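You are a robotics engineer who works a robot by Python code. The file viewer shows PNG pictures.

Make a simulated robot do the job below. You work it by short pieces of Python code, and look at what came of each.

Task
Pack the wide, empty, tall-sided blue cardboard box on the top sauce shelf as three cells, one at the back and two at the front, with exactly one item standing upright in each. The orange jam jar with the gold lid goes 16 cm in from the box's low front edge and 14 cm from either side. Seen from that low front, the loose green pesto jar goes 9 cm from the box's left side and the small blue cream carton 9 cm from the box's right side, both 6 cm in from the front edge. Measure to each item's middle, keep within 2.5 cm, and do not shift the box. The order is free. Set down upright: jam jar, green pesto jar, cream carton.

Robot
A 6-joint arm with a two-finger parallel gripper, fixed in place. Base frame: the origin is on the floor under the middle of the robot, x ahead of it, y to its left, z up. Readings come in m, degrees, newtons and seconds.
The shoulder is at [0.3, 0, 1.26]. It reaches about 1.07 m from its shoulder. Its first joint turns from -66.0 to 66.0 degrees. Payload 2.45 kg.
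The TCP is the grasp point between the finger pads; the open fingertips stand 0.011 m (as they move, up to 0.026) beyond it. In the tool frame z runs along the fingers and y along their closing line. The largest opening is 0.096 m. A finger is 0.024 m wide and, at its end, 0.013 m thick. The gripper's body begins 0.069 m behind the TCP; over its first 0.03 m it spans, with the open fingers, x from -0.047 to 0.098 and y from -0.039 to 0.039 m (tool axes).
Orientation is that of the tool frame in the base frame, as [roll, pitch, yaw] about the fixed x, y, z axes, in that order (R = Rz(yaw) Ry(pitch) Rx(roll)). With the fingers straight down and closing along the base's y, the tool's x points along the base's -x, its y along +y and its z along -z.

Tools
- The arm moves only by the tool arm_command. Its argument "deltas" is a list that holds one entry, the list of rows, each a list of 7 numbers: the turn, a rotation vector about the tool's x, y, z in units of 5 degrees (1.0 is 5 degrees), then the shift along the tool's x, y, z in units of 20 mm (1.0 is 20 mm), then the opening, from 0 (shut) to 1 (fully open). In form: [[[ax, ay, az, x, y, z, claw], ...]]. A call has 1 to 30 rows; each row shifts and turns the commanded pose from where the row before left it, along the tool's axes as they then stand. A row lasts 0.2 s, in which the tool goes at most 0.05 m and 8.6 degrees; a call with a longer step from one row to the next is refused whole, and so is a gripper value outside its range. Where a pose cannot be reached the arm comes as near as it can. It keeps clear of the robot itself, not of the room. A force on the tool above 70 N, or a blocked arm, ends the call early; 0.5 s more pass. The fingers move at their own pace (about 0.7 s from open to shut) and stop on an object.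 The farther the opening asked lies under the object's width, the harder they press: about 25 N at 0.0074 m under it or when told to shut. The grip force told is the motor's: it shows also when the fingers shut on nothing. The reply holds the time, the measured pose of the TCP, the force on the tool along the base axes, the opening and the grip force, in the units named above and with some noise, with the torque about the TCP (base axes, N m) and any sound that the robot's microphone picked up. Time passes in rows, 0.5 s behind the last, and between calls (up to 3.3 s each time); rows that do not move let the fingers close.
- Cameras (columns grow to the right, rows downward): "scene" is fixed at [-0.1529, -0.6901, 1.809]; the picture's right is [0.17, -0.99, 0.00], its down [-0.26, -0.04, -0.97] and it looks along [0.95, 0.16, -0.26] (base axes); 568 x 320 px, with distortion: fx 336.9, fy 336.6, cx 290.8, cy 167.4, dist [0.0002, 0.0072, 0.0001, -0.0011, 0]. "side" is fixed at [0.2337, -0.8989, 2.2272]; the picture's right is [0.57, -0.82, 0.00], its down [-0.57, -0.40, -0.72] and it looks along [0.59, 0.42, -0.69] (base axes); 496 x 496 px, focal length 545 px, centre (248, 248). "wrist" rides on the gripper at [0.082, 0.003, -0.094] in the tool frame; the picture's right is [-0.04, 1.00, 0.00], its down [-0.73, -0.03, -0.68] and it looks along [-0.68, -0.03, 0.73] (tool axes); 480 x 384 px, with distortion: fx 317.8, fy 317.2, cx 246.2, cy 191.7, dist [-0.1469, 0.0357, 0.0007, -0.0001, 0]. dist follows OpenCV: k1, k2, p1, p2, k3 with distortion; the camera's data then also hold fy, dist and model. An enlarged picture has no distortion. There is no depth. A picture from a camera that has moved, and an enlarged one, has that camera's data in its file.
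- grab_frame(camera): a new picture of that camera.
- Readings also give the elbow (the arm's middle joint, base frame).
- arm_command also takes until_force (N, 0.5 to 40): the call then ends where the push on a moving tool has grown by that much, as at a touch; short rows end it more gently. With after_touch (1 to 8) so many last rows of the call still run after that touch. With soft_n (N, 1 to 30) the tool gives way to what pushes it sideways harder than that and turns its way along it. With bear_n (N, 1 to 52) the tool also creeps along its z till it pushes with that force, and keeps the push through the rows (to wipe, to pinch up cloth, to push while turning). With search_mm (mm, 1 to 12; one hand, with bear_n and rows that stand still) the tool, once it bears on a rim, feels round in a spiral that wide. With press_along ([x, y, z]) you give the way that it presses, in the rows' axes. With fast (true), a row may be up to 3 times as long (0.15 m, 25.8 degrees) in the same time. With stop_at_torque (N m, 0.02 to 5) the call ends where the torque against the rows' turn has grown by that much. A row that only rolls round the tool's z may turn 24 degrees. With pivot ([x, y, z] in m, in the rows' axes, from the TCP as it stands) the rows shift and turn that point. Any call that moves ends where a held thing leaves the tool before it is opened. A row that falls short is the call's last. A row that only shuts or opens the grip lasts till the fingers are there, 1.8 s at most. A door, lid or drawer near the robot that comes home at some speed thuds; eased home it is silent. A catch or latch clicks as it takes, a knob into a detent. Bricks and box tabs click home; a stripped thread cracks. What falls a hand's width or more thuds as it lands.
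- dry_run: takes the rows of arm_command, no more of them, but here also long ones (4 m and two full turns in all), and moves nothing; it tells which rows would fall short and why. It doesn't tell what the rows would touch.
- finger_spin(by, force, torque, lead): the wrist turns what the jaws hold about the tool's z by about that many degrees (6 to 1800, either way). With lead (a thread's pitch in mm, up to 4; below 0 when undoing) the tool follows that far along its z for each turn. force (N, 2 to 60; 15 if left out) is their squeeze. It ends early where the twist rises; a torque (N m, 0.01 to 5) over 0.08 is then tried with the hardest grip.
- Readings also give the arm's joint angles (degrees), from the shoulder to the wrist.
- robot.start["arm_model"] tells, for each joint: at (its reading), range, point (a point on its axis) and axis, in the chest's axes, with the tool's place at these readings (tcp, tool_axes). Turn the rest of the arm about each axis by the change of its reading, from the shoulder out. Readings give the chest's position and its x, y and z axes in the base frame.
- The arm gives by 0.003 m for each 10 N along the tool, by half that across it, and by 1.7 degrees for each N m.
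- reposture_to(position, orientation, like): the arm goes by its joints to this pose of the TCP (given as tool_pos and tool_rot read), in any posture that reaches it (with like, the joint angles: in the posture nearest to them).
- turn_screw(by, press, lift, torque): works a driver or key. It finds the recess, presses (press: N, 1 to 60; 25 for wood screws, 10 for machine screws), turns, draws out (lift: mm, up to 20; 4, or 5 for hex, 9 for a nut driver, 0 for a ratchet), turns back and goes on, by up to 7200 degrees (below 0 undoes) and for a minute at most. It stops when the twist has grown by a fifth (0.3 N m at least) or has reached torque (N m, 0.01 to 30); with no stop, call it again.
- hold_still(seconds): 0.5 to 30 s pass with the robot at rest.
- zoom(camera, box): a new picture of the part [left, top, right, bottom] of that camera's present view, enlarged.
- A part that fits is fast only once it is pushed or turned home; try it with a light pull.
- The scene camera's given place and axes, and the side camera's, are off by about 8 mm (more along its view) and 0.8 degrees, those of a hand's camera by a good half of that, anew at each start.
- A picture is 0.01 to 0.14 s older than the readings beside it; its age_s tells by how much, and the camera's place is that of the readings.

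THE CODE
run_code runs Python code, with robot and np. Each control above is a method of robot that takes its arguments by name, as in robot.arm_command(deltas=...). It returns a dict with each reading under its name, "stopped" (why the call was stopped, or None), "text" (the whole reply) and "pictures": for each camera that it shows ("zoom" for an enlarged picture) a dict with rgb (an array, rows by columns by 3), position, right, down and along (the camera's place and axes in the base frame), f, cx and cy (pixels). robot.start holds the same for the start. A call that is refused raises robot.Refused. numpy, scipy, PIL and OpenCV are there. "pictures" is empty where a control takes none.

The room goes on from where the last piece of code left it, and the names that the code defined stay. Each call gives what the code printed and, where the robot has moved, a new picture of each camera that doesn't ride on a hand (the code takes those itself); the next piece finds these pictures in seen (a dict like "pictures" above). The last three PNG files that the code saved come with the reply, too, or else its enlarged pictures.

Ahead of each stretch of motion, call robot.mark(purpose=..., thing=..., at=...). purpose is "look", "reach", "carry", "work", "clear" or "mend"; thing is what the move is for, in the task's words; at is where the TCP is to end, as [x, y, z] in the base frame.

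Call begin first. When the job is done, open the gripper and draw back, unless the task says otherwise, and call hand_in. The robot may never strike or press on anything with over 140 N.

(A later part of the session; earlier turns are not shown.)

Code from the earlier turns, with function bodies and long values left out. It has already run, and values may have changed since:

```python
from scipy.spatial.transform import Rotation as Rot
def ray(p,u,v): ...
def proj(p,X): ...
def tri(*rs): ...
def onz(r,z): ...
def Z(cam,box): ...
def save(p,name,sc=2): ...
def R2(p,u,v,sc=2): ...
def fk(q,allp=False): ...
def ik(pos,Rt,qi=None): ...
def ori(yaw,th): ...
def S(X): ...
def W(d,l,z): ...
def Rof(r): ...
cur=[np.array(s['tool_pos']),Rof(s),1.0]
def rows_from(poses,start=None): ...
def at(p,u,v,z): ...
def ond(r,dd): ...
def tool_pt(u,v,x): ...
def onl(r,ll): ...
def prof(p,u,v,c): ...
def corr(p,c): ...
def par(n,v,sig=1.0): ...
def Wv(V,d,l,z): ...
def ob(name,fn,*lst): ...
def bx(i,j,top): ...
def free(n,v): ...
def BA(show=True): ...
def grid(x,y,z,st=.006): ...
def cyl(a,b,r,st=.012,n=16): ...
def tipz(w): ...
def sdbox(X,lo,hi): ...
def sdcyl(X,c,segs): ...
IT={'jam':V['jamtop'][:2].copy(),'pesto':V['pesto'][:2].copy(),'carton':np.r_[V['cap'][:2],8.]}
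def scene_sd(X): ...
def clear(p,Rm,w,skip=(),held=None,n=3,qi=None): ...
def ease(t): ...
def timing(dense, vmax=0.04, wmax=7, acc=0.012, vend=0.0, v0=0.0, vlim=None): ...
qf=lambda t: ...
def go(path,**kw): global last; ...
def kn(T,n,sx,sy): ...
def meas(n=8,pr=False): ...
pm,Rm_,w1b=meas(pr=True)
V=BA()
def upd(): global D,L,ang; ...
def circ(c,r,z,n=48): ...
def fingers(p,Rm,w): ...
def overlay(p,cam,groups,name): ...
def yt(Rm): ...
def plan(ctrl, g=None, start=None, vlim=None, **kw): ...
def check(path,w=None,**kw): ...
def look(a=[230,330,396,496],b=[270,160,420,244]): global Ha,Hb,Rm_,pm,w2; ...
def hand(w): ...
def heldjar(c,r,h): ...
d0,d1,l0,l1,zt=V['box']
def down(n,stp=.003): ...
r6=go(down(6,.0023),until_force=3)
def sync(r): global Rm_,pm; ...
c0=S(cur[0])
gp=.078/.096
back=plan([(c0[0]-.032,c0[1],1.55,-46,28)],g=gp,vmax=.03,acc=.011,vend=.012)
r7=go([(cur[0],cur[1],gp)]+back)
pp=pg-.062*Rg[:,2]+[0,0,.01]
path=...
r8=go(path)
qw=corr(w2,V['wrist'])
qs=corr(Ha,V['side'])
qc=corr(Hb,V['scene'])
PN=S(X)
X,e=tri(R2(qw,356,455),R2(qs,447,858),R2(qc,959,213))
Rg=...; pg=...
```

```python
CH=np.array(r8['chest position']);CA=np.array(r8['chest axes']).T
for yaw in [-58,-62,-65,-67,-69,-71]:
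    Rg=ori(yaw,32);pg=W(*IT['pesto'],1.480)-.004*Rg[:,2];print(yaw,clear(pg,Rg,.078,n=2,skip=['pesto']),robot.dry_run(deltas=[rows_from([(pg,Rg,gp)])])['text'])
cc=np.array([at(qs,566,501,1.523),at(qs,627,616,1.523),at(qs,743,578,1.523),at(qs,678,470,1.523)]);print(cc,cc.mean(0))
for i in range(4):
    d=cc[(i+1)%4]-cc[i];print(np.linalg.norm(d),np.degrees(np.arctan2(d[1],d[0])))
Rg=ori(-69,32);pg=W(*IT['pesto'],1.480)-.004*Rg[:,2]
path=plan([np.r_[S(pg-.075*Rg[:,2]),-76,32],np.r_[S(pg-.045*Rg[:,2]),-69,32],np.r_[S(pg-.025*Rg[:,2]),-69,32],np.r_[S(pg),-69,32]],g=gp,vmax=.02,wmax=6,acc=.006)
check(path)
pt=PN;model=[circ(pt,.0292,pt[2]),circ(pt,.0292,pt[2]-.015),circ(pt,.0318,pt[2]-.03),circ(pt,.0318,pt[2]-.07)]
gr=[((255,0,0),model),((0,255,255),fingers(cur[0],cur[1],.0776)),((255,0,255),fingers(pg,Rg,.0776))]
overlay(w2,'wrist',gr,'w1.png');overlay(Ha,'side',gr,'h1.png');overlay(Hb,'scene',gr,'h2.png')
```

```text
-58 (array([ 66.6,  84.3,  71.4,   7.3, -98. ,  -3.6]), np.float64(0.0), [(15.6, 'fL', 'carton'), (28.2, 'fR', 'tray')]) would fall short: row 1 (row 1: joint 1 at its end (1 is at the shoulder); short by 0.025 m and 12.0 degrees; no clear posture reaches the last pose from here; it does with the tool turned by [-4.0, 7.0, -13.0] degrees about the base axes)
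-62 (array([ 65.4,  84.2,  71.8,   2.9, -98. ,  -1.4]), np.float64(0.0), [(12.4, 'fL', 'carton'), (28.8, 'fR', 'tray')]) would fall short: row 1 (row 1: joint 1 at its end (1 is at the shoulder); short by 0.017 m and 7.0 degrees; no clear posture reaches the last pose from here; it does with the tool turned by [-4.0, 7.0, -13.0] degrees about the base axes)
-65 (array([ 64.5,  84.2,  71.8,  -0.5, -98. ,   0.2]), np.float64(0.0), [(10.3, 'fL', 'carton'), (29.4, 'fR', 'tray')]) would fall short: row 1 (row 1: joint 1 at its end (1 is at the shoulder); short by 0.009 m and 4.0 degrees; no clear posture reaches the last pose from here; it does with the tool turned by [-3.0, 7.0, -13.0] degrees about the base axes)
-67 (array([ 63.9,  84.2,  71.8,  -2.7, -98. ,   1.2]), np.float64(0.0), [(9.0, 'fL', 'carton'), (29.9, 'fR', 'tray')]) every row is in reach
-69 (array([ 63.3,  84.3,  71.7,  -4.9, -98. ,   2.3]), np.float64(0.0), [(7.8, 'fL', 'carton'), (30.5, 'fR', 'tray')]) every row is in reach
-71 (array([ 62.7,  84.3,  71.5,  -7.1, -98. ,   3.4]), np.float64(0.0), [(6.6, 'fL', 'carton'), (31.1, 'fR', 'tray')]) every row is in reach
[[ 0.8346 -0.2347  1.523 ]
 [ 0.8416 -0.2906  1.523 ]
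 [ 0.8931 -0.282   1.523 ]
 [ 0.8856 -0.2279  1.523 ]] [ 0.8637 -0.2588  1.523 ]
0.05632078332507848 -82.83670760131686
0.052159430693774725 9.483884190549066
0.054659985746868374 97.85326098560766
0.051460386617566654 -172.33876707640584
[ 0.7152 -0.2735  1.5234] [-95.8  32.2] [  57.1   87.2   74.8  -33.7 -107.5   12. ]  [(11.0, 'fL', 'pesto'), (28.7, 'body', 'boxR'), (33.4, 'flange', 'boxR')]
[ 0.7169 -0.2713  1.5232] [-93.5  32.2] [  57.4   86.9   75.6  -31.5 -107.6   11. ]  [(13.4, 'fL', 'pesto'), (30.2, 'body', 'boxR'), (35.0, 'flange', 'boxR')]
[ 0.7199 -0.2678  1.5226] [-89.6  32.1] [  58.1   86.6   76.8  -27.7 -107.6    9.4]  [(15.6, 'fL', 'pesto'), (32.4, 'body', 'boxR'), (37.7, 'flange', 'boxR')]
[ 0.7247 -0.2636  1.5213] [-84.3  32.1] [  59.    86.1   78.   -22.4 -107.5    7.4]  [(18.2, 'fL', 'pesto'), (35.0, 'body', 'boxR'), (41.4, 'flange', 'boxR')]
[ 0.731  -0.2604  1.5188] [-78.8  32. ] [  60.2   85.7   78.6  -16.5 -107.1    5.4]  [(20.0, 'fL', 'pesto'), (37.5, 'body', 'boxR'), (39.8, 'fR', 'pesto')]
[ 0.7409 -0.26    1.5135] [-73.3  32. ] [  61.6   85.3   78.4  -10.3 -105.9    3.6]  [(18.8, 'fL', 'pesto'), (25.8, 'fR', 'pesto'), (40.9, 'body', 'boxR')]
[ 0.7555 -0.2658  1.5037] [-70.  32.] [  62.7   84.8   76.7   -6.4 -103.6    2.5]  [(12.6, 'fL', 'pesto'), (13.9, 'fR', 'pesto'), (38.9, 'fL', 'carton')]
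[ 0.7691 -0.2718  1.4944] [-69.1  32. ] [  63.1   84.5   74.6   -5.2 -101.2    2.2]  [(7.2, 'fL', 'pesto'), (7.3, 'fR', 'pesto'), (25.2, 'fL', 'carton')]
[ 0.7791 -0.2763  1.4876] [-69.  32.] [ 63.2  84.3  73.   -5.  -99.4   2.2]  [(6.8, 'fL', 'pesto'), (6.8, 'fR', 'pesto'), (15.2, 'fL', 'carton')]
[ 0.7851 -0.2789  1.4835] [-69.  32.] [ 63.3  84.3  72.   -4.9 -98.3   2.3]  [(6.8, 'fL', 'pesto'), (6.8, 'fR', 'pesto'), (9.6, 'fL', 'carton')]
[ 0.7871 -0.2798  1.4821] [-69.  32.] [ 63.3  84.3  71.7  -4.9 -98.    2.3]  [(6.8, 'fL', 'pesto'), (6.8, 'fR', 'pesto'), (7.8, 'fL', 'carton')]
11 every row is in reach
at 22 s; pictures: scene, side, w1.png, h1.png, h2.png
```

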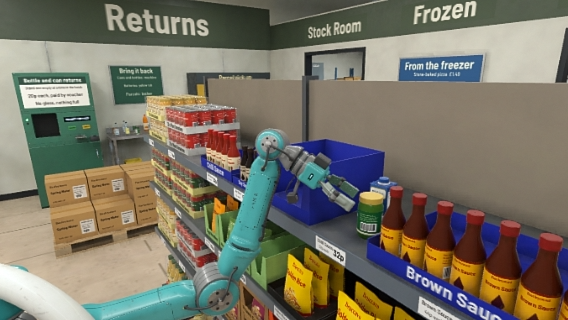

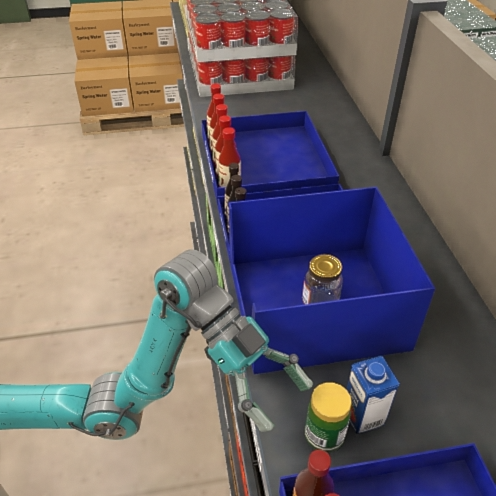

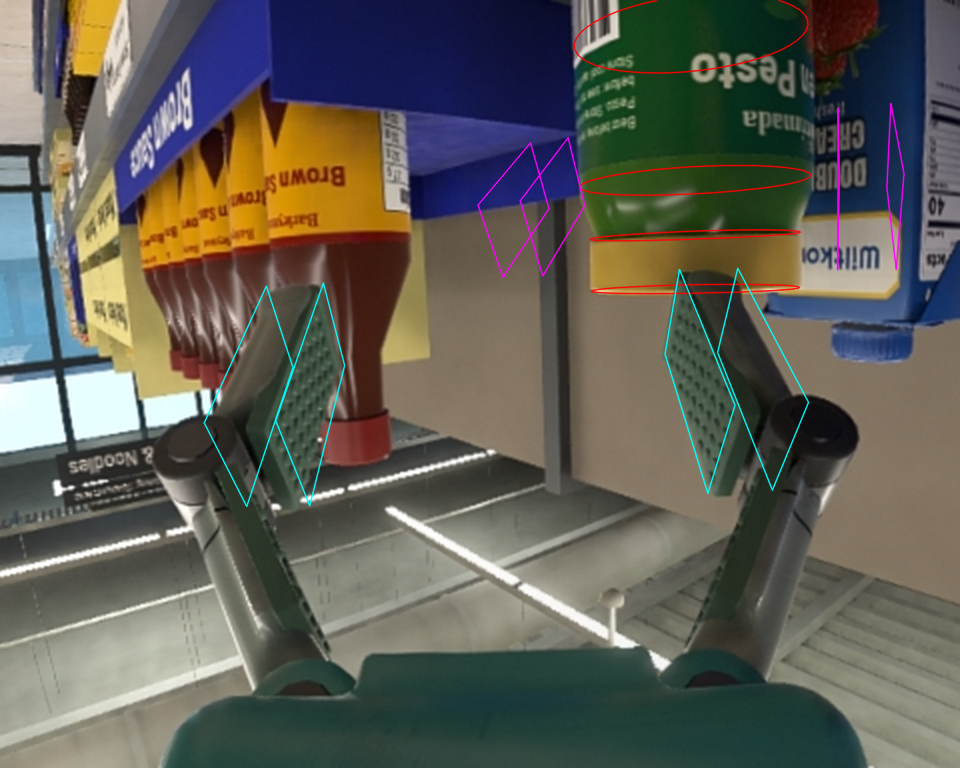

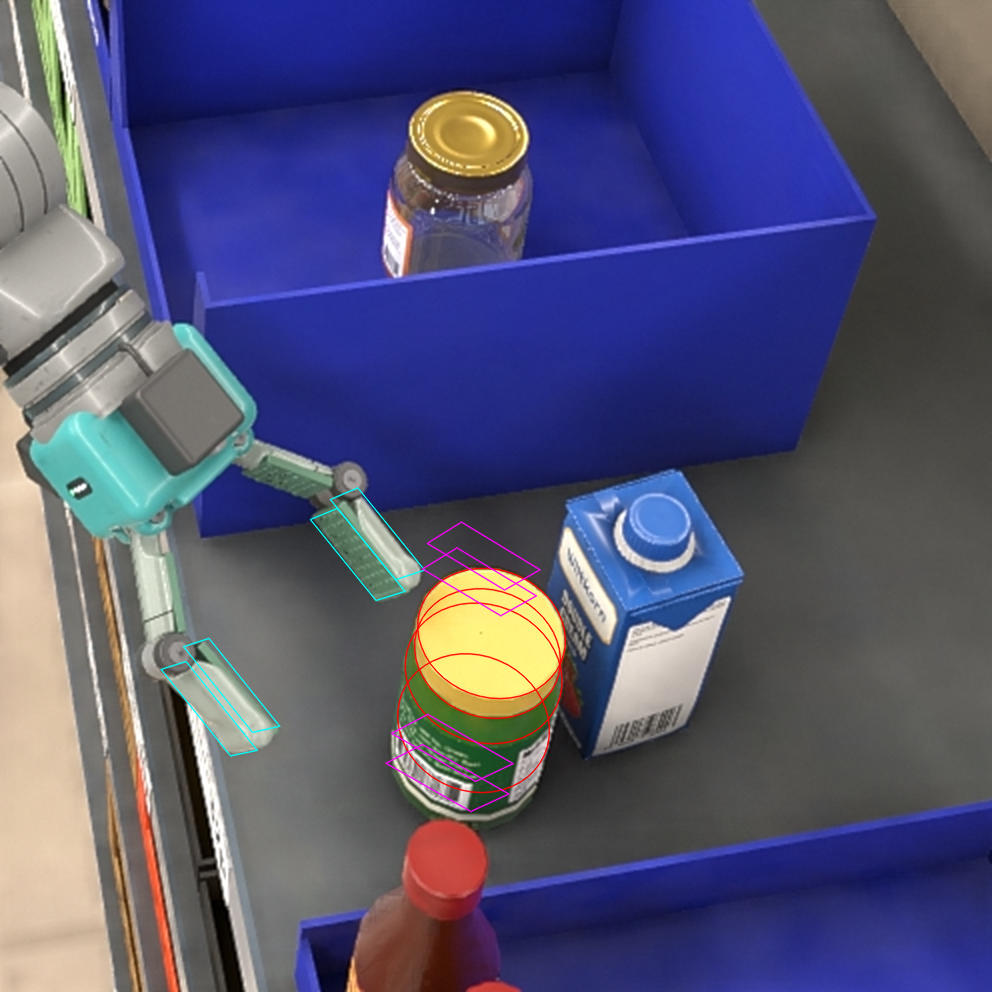

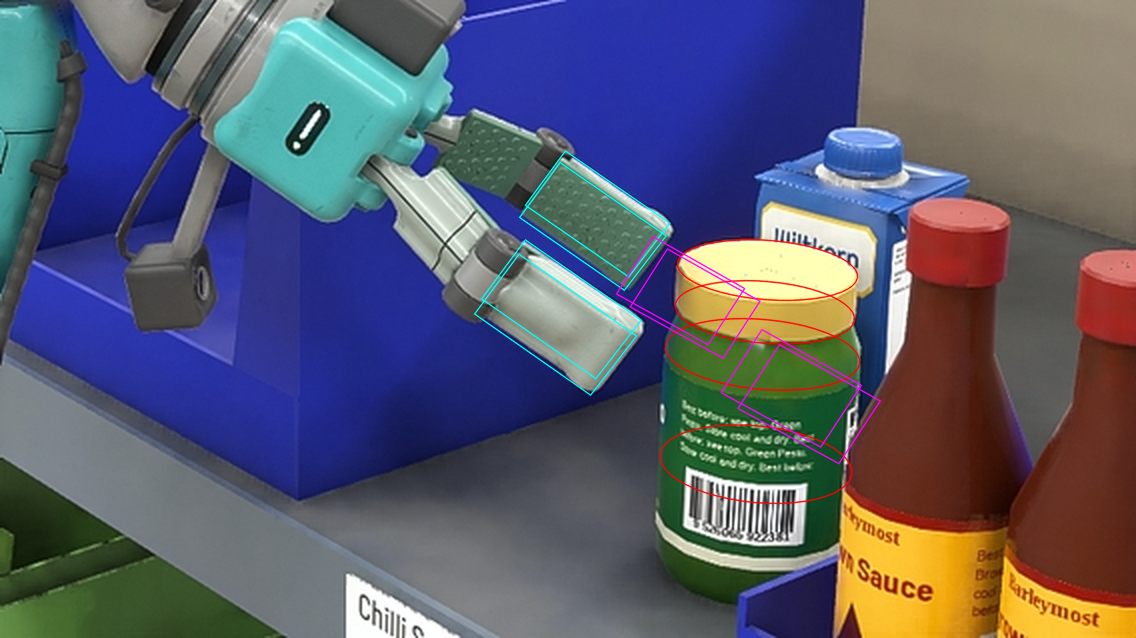

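```python
Rg=ori(-69,32);pg=W(*IT['pesto'],1.478)-.004*Rg[:,2]
path=plan([np.r_[S(pg-.075*Rg[:,2]),-76,32],np.r_[S(pg-.045*Rg[:,2]),-69,32],np.r_[S(pg-.025*Rg[:,2]),-69,32],np.r_[S(pg),-69,32]],g=gp,vmax=.02,wmax=6,acc=.006)
robot.mark(purpose='reach',thing='loose green pesto jar',at=[float(x) for x in pg])
r9=go(path)
look()
```

```text
clock: 24.7
tool_pos: [0.6559, -0.7575, 1.479]
tool_rot: [-179.9, 57.8, 110.4]
force: [-0.2, 0.1, 0.4]
moment: [0.04, 0.01, 0.02]
grip_width: 0.0772
gripper_force: 0.1
joint angles: [63.5, 84.3, 0.0, 71.3, -5.2, -97.8, 2.6]
elbow: [0.4988, -0.3976, 1.2567]
joints allow a turn about the tool's z of: [170.0, -170.0]
chest position: [0.3032, -0.0024, 1.2589]
chest axes: [[1.0, 0.0, -0.0017], [0.0001, 1.0, 0.0011], [0.0017, -0.0011, 1.0]]
stopped None S [ 0.7877 -0.283   1.479 ] err [-0.0019 -0.0026 -0.0011] [0.6083 0.2003 0.3187]
cam-derived [ 0.7876 -0.2816  1.4794] [-0.001  -0.0016 -0.0007]
at 25 s; pictures: scene, side, w.png, ha.png, hb.png
```

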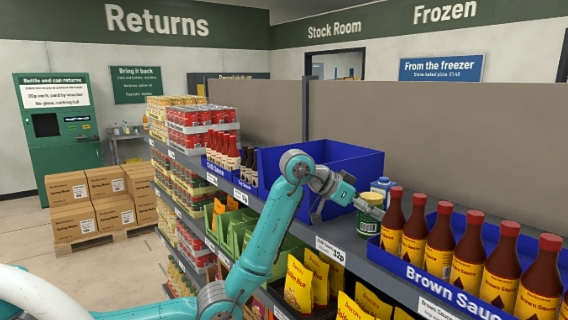

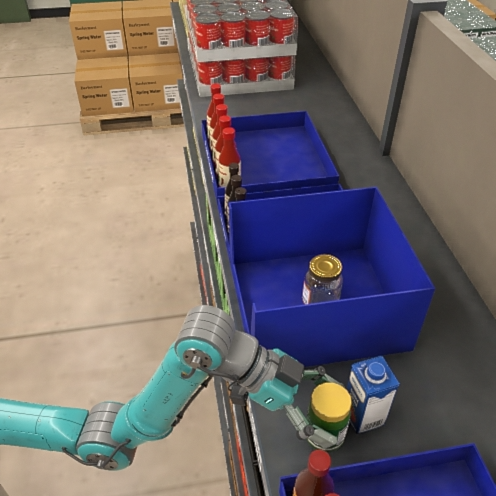

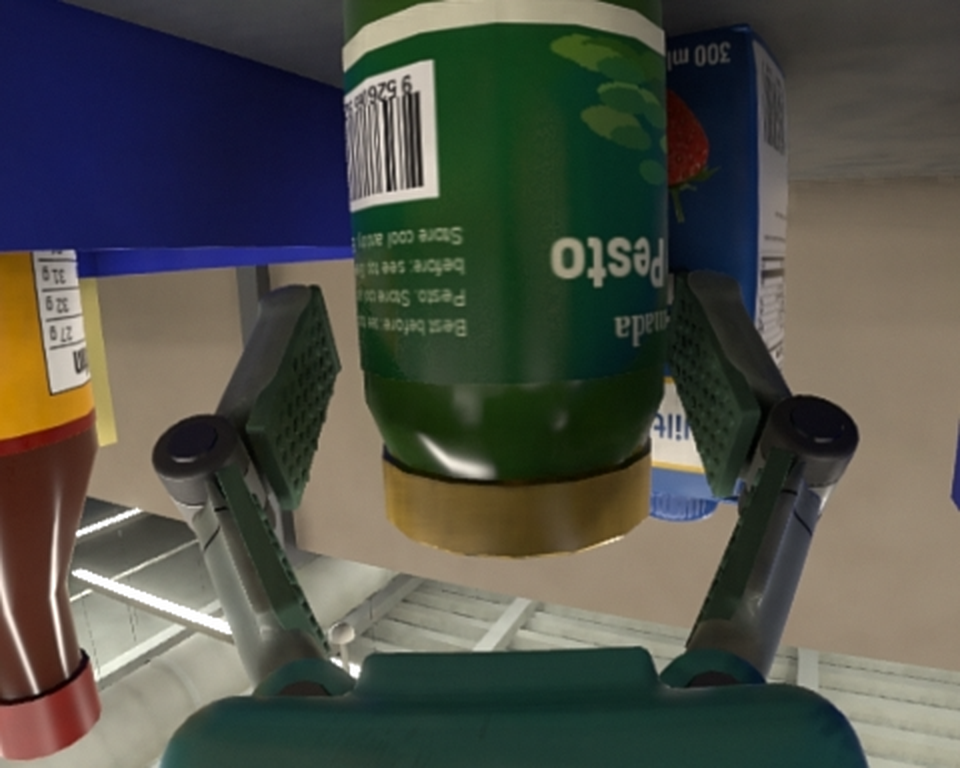

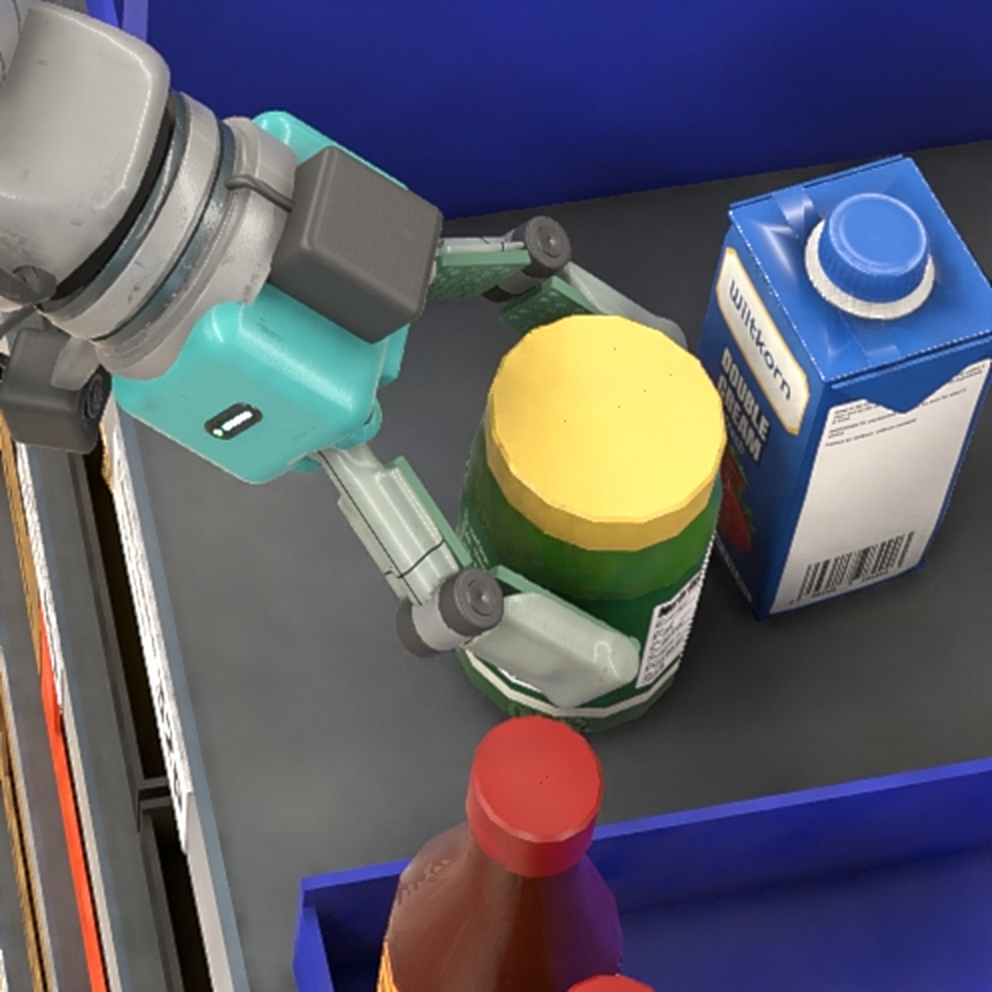

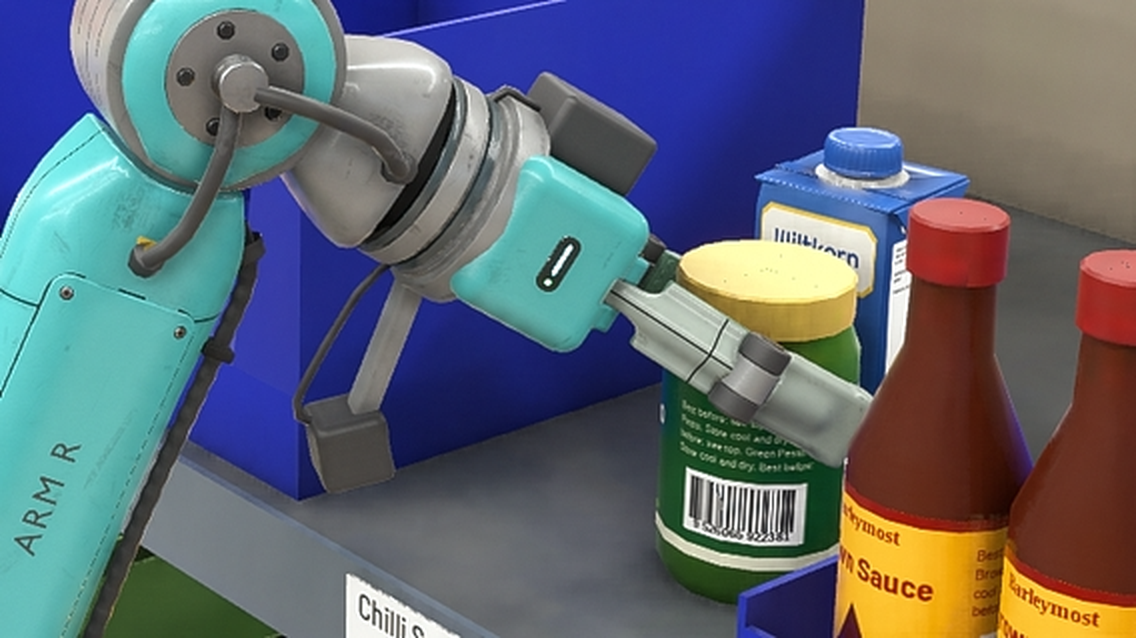

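```python
sync(r9)
pc=cur[0]+.002*cur[1][:,1]
r10=go([(pc,cur[1],.55)]*3)
wg=meas(1)[2];save(wg,'w.png')
held=heldjar(IT['pesto'],.0328,.109)
rel=cur[1].T@(W(*IT['pesto'],V['zs'][0])-cur[0]);print(rel);rel[1]=0
th=yt(cur[1])[1]
tgt=np.array([d0+.06,l1-.091]);Rt=ori(-41,th);pt_=W(*tgt,V['zs'][0]+.003)-Rt@rel;st=S(pt_);c0=S(cur[0]);print(st)
path=plan([(c0[0]-.012,c0[1]+.004,1.56,-68,th),(.755,-.255,1.675,-64,th),(.752,-.15,1.695,-56,th),(st[0],0.0,1.68,-45,th),(st[0],st[1],1.58,-41,th),(st[0],st[1],st[2]+.009,-41,th)],vmax=.036,acc=.008)
check(path,w=.064,skip=['pesto',('held','shelf')],held=held)
```

```text
sync [ 0.7876 -0.2823  1.4792] (np.float64(-69.63775661560892), np.float64(32.157454391313664))
clock: 25.7
tool_pos: [0.6588, -0.7562, 1.4807]
tool_rot: [-179.7, 58.0, 110.6]
force: [0.2, -0.1, 0.1]
mean force: [0.2, 0.05, 0.53]
moment: [0.02, 0.12, 0.0]
grip_width: 0.0631
gripper_force: 25.1
joint angles: [63.3, 84.4, 0.0, 71.1, -5.4, -97.8, 2.6]
elbow: [0.5029, -0.3985, 1.2571]
joints allow a turn about the tool's z of: [170.0, -170.0]
chest position: [0.3032, -0.0023, 1.2589]
chest axes: [[1.0, 0.0, -0.0018], [0.0, 1.0, 0.0011], [0.0018, -0.0011, 1.0]]
stopped None S [ 0.7888 -0.28    1.4807] err [0.0006 0.0001 0.0015] [ 0.0986 -0.1577 -0.0631]
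[0.0648 0.0002 0.043 ]
[0.7572 0.0411 1.4822]
[ 0.7879 -0.2803  1.483 ] [-69.6  32.2] [ 63.2  84.6  71.1  -5.5 -97.9   2.6]  [(8.2, 'fL', 'carton'), (17.3, 'held', 'carton'), (34.8, 'fR', 'tray')]
[ 0.7862 -0.2796  1.4941] [-69.3  32.2] [ 63.2  85.8  70.2  -5.2 -98.2   2.4]  [(9.9, 'fL', 'carton'), (18.9, 'held', 'carton'), (40.1, 'fR', 'tray')]
[ 0.7833 -0.2783  1.5127] [-68.9  32.2] [ 63.3  88.   68.4  -4.8 -98.6   2.2]  [(12.7, 'fL', 'carton'), (21.5, 'held', 'carton'), (46.9, 'held', 'tray')]
[ 0.7792 -0.2757  1.5387] [-68.3  32.2] [ 63.4  91.2  65.7  -4.2 -99.1   1.8]  [(21.9, 'fL', 'carton'), (25.3, 'held', 'carton'), (48.2, 'body', 'boxR')]
[ 0.7738 -0.271   1.5713] [-67.3  32.2] [ 63.4  95.2  62.   -3.3 -99.4   1.4]  [(29.9, 'held', 'carton'), (43.4, 'fL', 'carton'), (54.8, 'body', 'boxR')]
[ 0.768  -0.2632  1.6049] [-66.1  32.2] [ 63.3  99.6  57.8  -2.4 -99.5   1. ]  [(34.7, 'held', 'carton'), (66.5, 'body', 'boxR'), (67.6, 'cam', 'boxR')]
[ 0.7622 -0.2506  1.6369] [-64.5  32.2] [ 62.8 103.9  53.5  -1.5 -99.5   0.6]  [(52.5, 'held', 'carton'), (71.5, 'held', 'boxR'), (75.5, 'cam', 'boxR')]
[ 0.7572 -0.2297  1.6643] [-62.4  32.2] [ 61.7 107.6  49.9  -0.6 -99.6   0.2]  [(53.0, 'held', 'boxR'), (75.9, 'held', 'carton'), (84.6, 'fL', 'boxR')]
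[ 0.7543 -0.1995  1.6813] [-59.9  32.2] [  59.8  109.6   48.6   -0.1 -100.4   -0.1]  [(38.5, 'held', 'boxR'), (90.7, 'fL', 'boxR'), (95.8, 'held', 'carton')]
[ 0.7533 -0.1653  1.688 ] [-57.2  32.2] [  57.4  110.    49.4    0.1 -101.6   -0.2]  [(39.4, 'held', 'boxR'), (96.9, 'fL', 'boxR'), (109.2, 'cam', 'boxR')]
[ 0.7535 -0.1304  1.6892] [-54.6  32.2] [  54.8  109.7   51.     0.2 -102.8   -0.2]  [(40.6, 'held', 'boxR'), (99.3, 'fR', 'boxR'), (106.7, 'fL', 'boxR')]
[ 0.7542 -0.0955  1.6871] [-52.   32.2] [  52.2  108.9   52.9    0.2 -103.9   -0.2]  [(41.1, 'held', 'boxR'), (95.8, 'fR', 'boxR'), (116.7, 'cam', 'boxR')]
[ 0.7551 -0.0612  1.6804] [-49.4  32.2] [  49.6  107.6   55.3    0.2 -105.    -0.1]  [(58.3, 'held', 'boxR'), (96.1, 'fR', 'boxR'), (109.6, 'held', 'jam')]
[ 0.756 -0.029  1.667] [-47.   32.2] [  47.2  105.3   58.7    0.2 -106.2   -0.1]  [(80.1, 'held', 'boxR'), (92.0, 'held', 'jam'), (102.2, 'fR', 'boxR')]
[ 0.7566 -0.0016  1.6455] [-44.8  32.2] [  45.2  101.9   63.4    0.3 -107.5   -0.2]  [(71.7, 'held', 'jam'), (91.0, 'held', 'boxL'), (97.1, 'fL', 'soy')]
[0.757  0.0181 1.6168] [-43.1  32.2] [  43.7   97.7   68.8    0.5 -108.7   -0.2]  [(52.1, 'held', 'jam'), (69.6, 'fL', 'boxL'), (70.8, 'held', 'boxL')]
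[0.7571 0.0305 1.5842] [-42.   32.2] [  42.8   93.2   74.2    0.7 -109.6   -0.3]  [(42.5, 'fL', 'boxL'), (44.7, 'held', 'jam'), (53.6, 'body', 'boxL')]
[0.7572 0.0372 1.5514] [-41.4  32.2] [  42.4   88.9   79.1    0.9 -110.1   -0.3]  [(31.4, 'fL', 'boxL'), (39.7, 'held', 'lip'), (40.2, 'body', 'boxL')]
[0.7572 0.0399 1.5251] [-41.1  32.2] [  42.2   85.4   82.7    0.9 -110.3   -0.3]  [(24.0, 'held', 'lip'), (25.8, 'fL', 'boxL'), (33.8, 'body', 'boxL')]
[0.7572 0.0408 1.5063] [-41.   32.2] [  42.1   83.    85.     1.  -110.2   -0.3]  [(20.8, 'fL', 'boxL'), (23.2, 'held', 'lip'), (29.8, 'body', 'boxL')]
[0.7572 0.041  1.495 ] [-41.   32.2] [  42.1   81.6   86.4    1.  -110.1   -0.3]  [(20.7, 'fL', 'boxL'), (23.2, 'held', 'lip'), (27.7, 'body', 'boxL')]
[0.7572 0.0411 1.4912] [-41.   32.2] [  42.1   81.1   86.8    1.  -110.1   -0.3]  [(19.5, 'fL', 'boxL'), (23.2, 'held', 'lip'), (26.5, 'body', 'boxL')]
22 every row is in reach
at 26 s; pictures: scene, side, w.png
```

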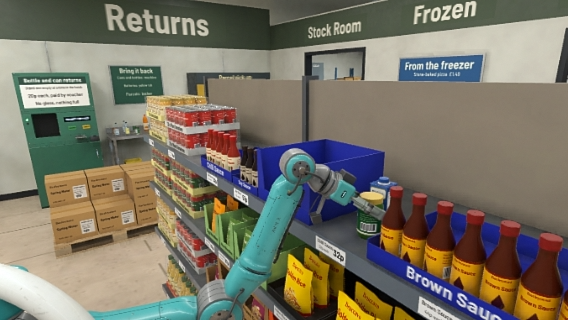

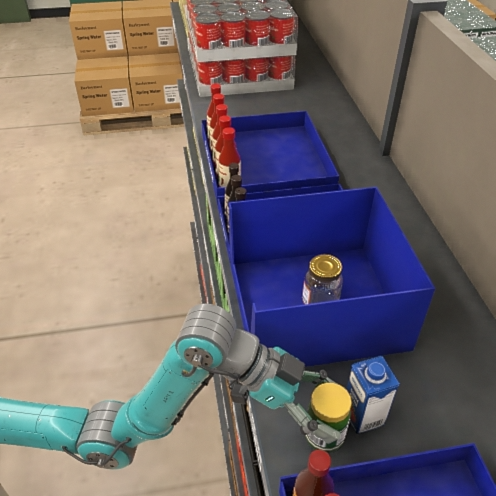

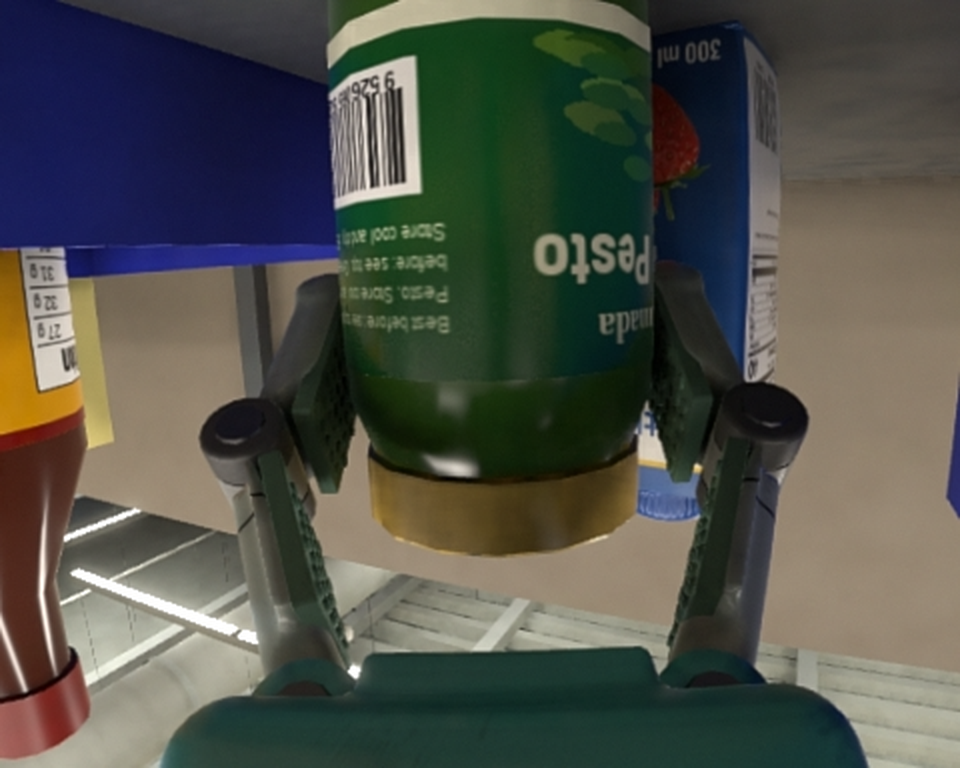

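```python
Rt=ori(-37,th);pt_=W(*tgt,V['zs'][0]+.003)-Rt@rel;st=S(pt_)
path=plan([(c0[0]-.012,c0[1]+.004,1.56,-68,th),(.755,-.255,1.67,-64,th),(.752,-.15,1.688,-56,th),(st[0],0.0,1.675,-43,th),(st[0],st[1],1.58,-37,th),(st[0],st[1],st[2]+.009,-37,th)],vmax=.036,acc=.008)
print(sorted(clear(p,R_,.064,skip=['pesto','carton',('held','shelf')],held=held)[2][0] for p,R_,g in path)[:3]);dr=robot.dry_run(deltas=[rows_from(path)])['text'];print(dr);assert 'every' in dr
robot.mark(purpose='carry',thing='loose green pesto jar',at=[float(x) for x in pt_])
r11=go(path)
look([200,160,460,420],[230,130,400,226])
```

```text
[(20.1, 'fL', 'boxL'), (21.9, 'fL', 'boxL'), (22.1, 'fL', 'boxL')]
every row is in reach
clock: 30.6
tool_pos: [0.8638, -0.5053, 1.4912]
tool_rot: [-179.7, 57.9, 143.2]
force: [-0.3, 0.2, -4.2]
moment: [0.03, -0.04, 0.0]
grip_width: 0.0631
gripper_force: 25.2
joint angles: [43.6, 81.3, 0.0, 86.8, 5.8, -110.1, -1.6]
elbow: [0.6239, -0.309, 1.2314]
joints allow a turn about the tool's z of: [170.0, -170.0]
chest position: [0.3035, -0.002, 1.2588]
chest axes: [[1.0, 0.0, -0.002], [0.0, 1.0, 0.0008], [0.002, -0.0008, 1.0]]
stopped None S [0.7559 0.0423 1.4912] err [0.0001 0.0019 0.    ] [ 0.1306 -0.0577 -0.1062]
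cam-derived [0.7567 0.0432 1.4915] [0.0012 0.002  0.0003]
at 31 s; pictures: scene, side, w.png, ha.png, hb.png
```

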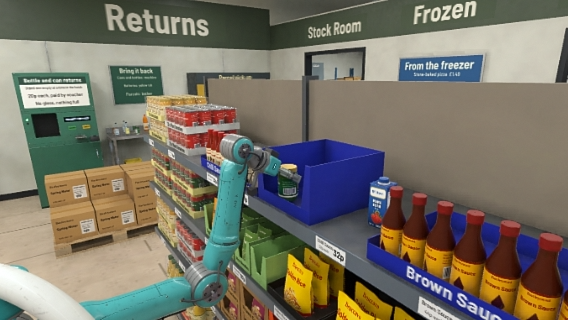

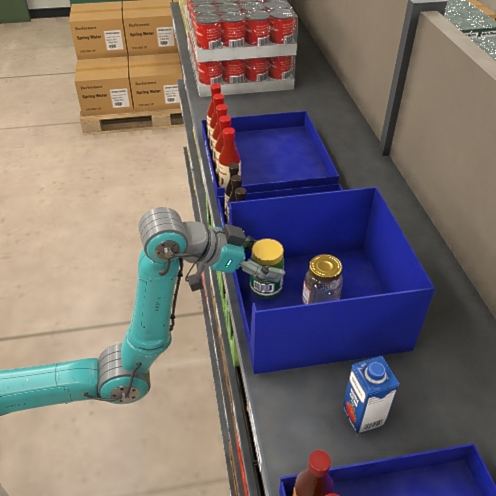

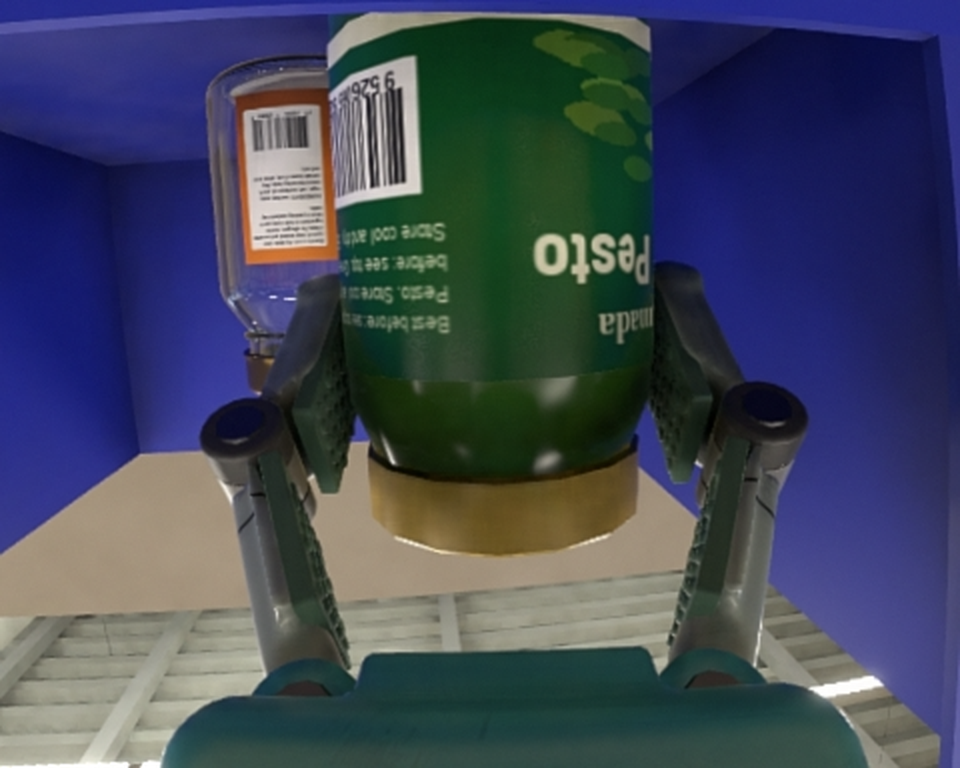

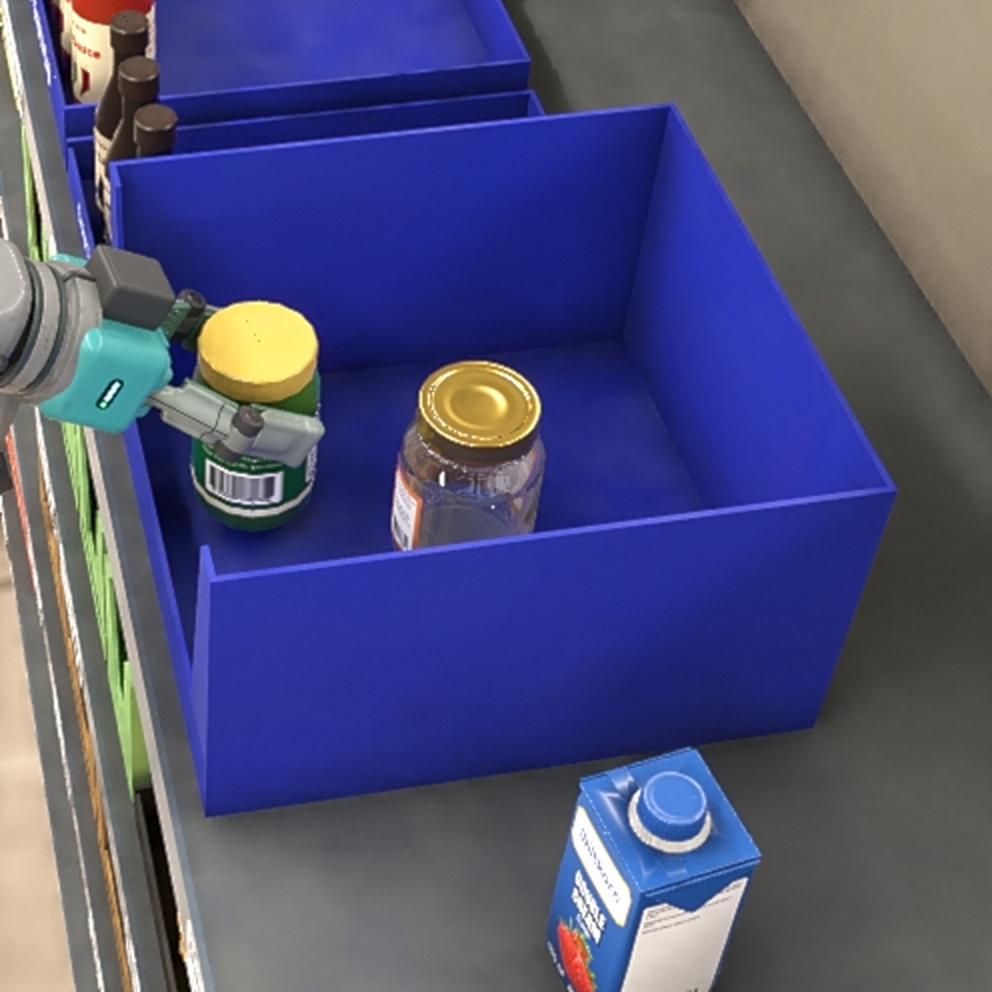

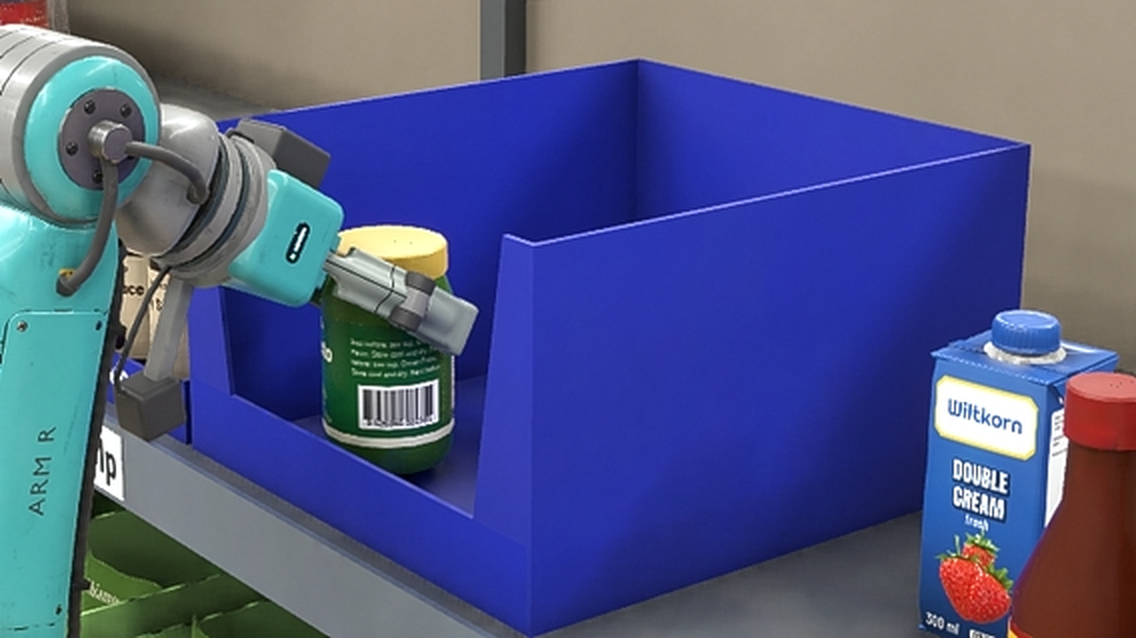

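```python
qs=corr(Ha,V['side']);qc=corr(Hb,V['scene'])
X,e=tri(R2(qs,259,342),R2(qc,391,241));X=S(X);print('lid',X,e,'from front',X[0]-d0,'left',l1-X[1])
assert abs(X[0]-d0-.06)<.006 and abs(l1-X[1]-.09)<.006
IT['pesto']=X[:2].copy();IT['jam']=np.array([.859,-.008])
r12=go(down(6,.0023),until_force=4)
sync(r12)
IT['carton']=np.array([.864,-.2585,8.])
for yaw in [-52,-53,-54]:
    Rg=ori(yaw,34);pg=W(*IT['carton'][:2],1.492)+.003*Rg[:,2];print(yaw,clear(pg,Rg,.088,n=5))
for yaw in [-45,-50,-55,-60]:
    Rt=ori(yaw,34);p_=W(d0+.06,l0+.09,1.495)+.003*Rt[:,2];print(yaw,clear(p_,Rt,.08,n=4))
```

```text
lid [0.7587 0.0386 1.5229] [0.000736758805608436, 0.0007367588056083102] from front 0.05956604806897858 left 0.09355430342259079
clock: 32.2
tool_pos: [0.8644, -0.5063, 1.4837]
tool_rot: [-179.8, 58.0, 143.1]
force: [0.5, 0.0, -1.5]
moment: [0.06, 0.0, 0.03]
grip_width: 0.0631
gripper_force: 24.7
joint angles: [43.6, 80.3, 0.0, 87.7, 5.9, -110.0, -1.5]
elbow: [0.6239, -0.3098, 1.2237]
joints allow a turn about the tool's z of: [170.0, -170.0]
chest position: [0.3035, -0.002, 1.2588]
chest axes: [[1.0, 0.0, -0.002], [0.0, 1.0, 0.0008], [0.002, -0.0008, 1.0]]
stopped in row 6: the force on the tool changed by as much as was asked; the commanded pose now lies on the row's line, as far along as the tool got
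stopped stopped in row 6: the force on the tool changed by as much as was asked; the commanded pose now lies on the row's line, as far along as the tool got S [0.757  0.042  1.4837] err [0.0007 0.0009 0.0063] [ 0.1153 -0.1575 -0.0528]
sync [0.7572 0.0423 1.4835] (np.float64(-37.12250046896372), np.float64(32.08574371415769))
-52 (array([ 64.1,  94.2,  46.8,  10. , -85.6,  -7.6]), np.float64(0.0), [(9.6, 'fR', 'carton'), (11.0, 'fL', 'carton'), (21.9, 'body', 'carton'), (47.4, 'fR', 'tray'), (49.3, 'fL', 'boxR')])
-53 (array([ 63.8,  94.1,  47. ,   9. , -85.7,  -6.8]), np.float64(0.0), [(9.9, 'fR', 'carton'), (10.7, 'fL', 'carton'), (21.5, 'body', 'carton'), (47.4, 'fR', 'tray'), (47.4, 'wrist', 'boxR')])
-54 (array([ 63.6,  94.1,  47.2,   7.9, -85.7,  -6. ]), np.float64(0.0), [(10.2, 'fR', 'carton'), (10.4, 'fL', 'carton'), (21.1, 'body', 'carton'), (44.6, 'wrist', 'boxR'), (45.6, 'fore', 'boxR')])
-45 (array([  50.6,   82.6,   84. ,    4.9, -110.6,   -1.4]), np.float64(0.0), [(10.4, 'fL', 'pesto'), (16.7, 'fR', 'boxR'), (20.0, 'body', 'boxR'), (45.2, 'fL', 'jam')])
-50 (array([  49. ,   82.5,   84.1,   -0.9, -110.6,    0.2]), np.float64(0.0), [(10.0, 'fL', 'pesto'), (14.9, 'fR', 'boxR'), (26.5, 'body', 'boxR'), (40.9, 'fL', 'jam')])
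-55 (array([  47.5,   82.6,   83.9,   -6.7, -110.6,    1.8]), np.float64(0.0), [(8.9, 'fL', 'pesto'), (14.7, 'fR', 'boxR'), (32.0, 'body', 'boxR'), (36.7, 'fL', 'jam')])
-60 (array([  45.9,   82.7,   83.3,  -12.5, -110.4,    3.5]), np.float64(0.0), [(7.7, 'fL', 'pesto'), (16.9, 'fR', 'boxR'), (32.9, 'fL', 'jam'), (36.7, 'body', 'pesto')])
at 32 s; pictures: scene, side
```

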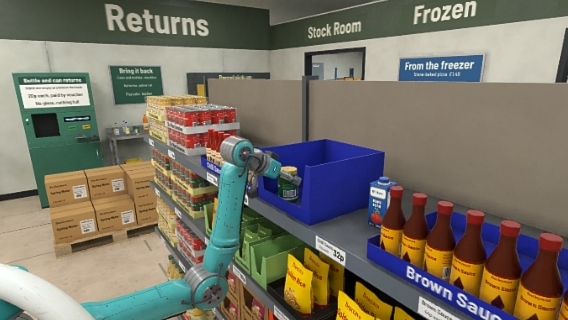

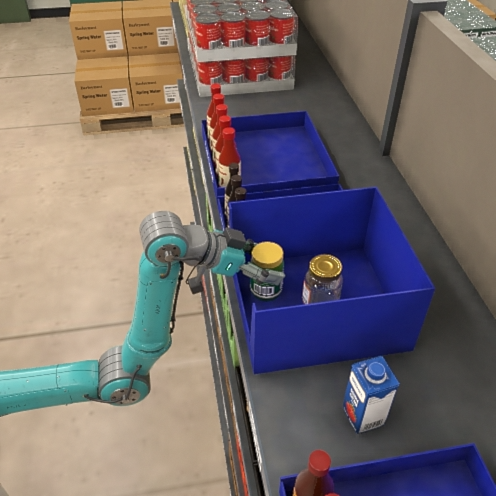

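```python
IT['pesto']=np.array([.759,.042]);c0=S(cur[0]);gp=.079/.096
back=plan([(c0[0]-.016,c0[1]-.002,1.545,-37,29)],g=gp,vmax=.03,acc=.011,vend=.012)
check([(cur[0],cur[1],gp)]+back)
Rg=ori(-53.5,34);pg=W(*IT['carton'][:2],1.492)+.003*Rg[:,2];rad=ori(-63.5,0)[:,2];pp=pg-.045*rad+[0,0,.075]
path=plan([(.745,.025,1.62,-40,29),(.77,-.12,1.655,-49,31),(.805,-.232,1.64,-53.5,33),np.r_[S(pp),-53.5,34]],g=lambda t:gp if t<.3 else .09/.096,start=back[-1],vmax=.04,acc=.011,v0=.01)
check(back[-1:]+path)
```

```text
[0.7572 0.0423 1.4835] [-37.1  32.1] [  43.3   80.2   87.6    5.5 -109.9   -1.6]  [(6.8, 'fR', 'pesto'), (7.8, 'fL', 'pesto'), (9.2, 'fL', 'boxL')]
[0.7558 0.0421 1.4887] [-37.1  31.8] [  43.3   80.6   87.5    5.6 -110.    -1.6]  [(6.7, 'fR', 'pesto'), (7.9, 'fL', 'pesto'), (11.6, 'fL', 'boxL')]
[0.7518 0.0416 1.5044] [-37.1  31. ] [  43.4   82.1   87.     5.7 -110.2   -1.4]  [(6.7, 'fR', 'pesto'), (7.9, 'fL', 'pesto'), (11.4, 'fL', 'boxL')]
[0.7455 0.0408 1.5283] [-37.   29.8] [  43.5   84.3   86.2    5.9 -110.3   -1.2]  [(9.5, 'fR', 'pesto'), (10.9, 'fL', 'pesto'), (16.2, 'fL', 'boxL')]
[0.7412 0.0403 1.545 ] [-37.  29.] [  43.5   85.9   85.5    6.1 -110.3   -1.1]  [(17.5, 'fL', 'boxL'), (19.3, 'fR', 'pesto'), (20.2, 'fL', 'pesto')]
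5 every row is in reach
[0.7412 0.0403 1.545 ] [-37.  29.] [  43.5   85.9   85.5    6.1 -110.3   -1.1]  [(17.5, 'fL', 'boxL'), (19.3, 'fR', 'pesto'), (20.2, 'fL', 'pesto')]
[0.742  0.0366 1.5589] [-37.6  29. ] [  43.7   87.7   83.5    5.7 -110.2   -1.1]  [(24.6, 'fL', 'boxL'), (31.3, 'fL', 'pesto'), (33.4, 'fR', 'pesto')]
[0.7441 0.0264 1.5809] [-38.8  29.1] [  44.4   90.7   80.     5.1 -109.8   -1. ]  [(36.5, 'fL', 'boxL'), (52.3, 'fL', 'pesto'), (56.5, 'fL', 'soy')]
[0.7485 0.004  1.6062] [-40.7  29.3] [  46.    94.3   75.1    4.8 -108.8   -1.1]  [(67.1, 'fL', 'boxL'), (77.5, 'fL', 'pesto'), (79.6, 'fL', 'soy')]
[ 0.7548 -0.0282  1.625 ] [-43.   29.8] [  48.5   97.5   70.     4.9 -107.3   -1.3]  [(72.1, 'fR', 'boxR'), (82.4, 'body', 'boxR'), (96.3, 'fL', 'pesto')]
[ 0.762  -0.0638  1.6359] [-45.2  30.3] [  51.3   99.9   65.4    5.4 -105.6   -1.6]  [(52.6, 'fR', 'boxR'), (74.5, 'body', 'boxR'), (83.8, 'cam', 'boxR')]
[ 0.7699 -0.1005  1.6415] [-47.3  30.8] [  54.1  101.8   60.8    6.  -103.5   -2.1]  [(53.8, 'fR', 'boxR'), (68.0, 'cam', 'boxR'), (76.3, 'body', 'boxR')]
[ 0.7787 -0.1373  1.6437] [-49.2  31.4] [  56.8  103.6   55.8    6.6 -100.9   -2.8]  [(61.2, 'cam', 'boxR'), (66.3, 'fR', 'boxR'), (75.1, 'fL', 'boxR')]
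[ 0.7888 -0.1738  1.641 ] [-50.9  32. ] [ 59.4 105.2  50.5   7.2 -97.9  -3.6]  [(52.4, 'cam', 'boxR'), (54.8, 'fL', 'boxR'), (77.1, 'body', 'boxR')]
[ 0.8005 -0.2075  1.6285] [-52.4  32.7] [ 61.6 105.7  46.2   7.8 -94.9  -4.4]  [(40.8, 'fL', 'boxR'), (44.8, 'cam', 'boxR'), (66.6, 'body', 'boxR')]
[ 0.8116 -0.2303  1.6055] [-53.2  33.3] [ 63.  104.2  45.2   8.2 -93.   -5. ]  [(31.9, 'fL', 'boxR'), (48.7, 'cam', 'boxR'), (55.0, 'body', 'boxR')]
[ 0.8187 -0.2402  1.584 ] [-53.4  33.7] [ 63.5 102.   46.4   8.4 -92.5  -5.3]  [(34.8, 'fL', 'boxR'), (48.9, 'body', 'boxR'), (49.6, 'fR', 'carton')]
[ 0.8226 -0.2438  1.5701] [-53.5  33.9] [ 63.7 100.4  47.7   8.4 -92.4  -5.4]  [(33.1, 'fL', 'boxR'), (36.2, 'fR', 'carton'), (46.1, 'fL', 'carton')]
[ 0.8238 -0.2446  1.5653] [-53.5  34. ] [ 63.7  99.8  48.2   8.5 -92.4  -5.4]  [(31.8, 'fR', 'carton'), (33.4, 'fL', 'boxR'), (42.4, 'fL', 'carton')]
14 every row is in reach
at 32 s; pictures: scene, side
```

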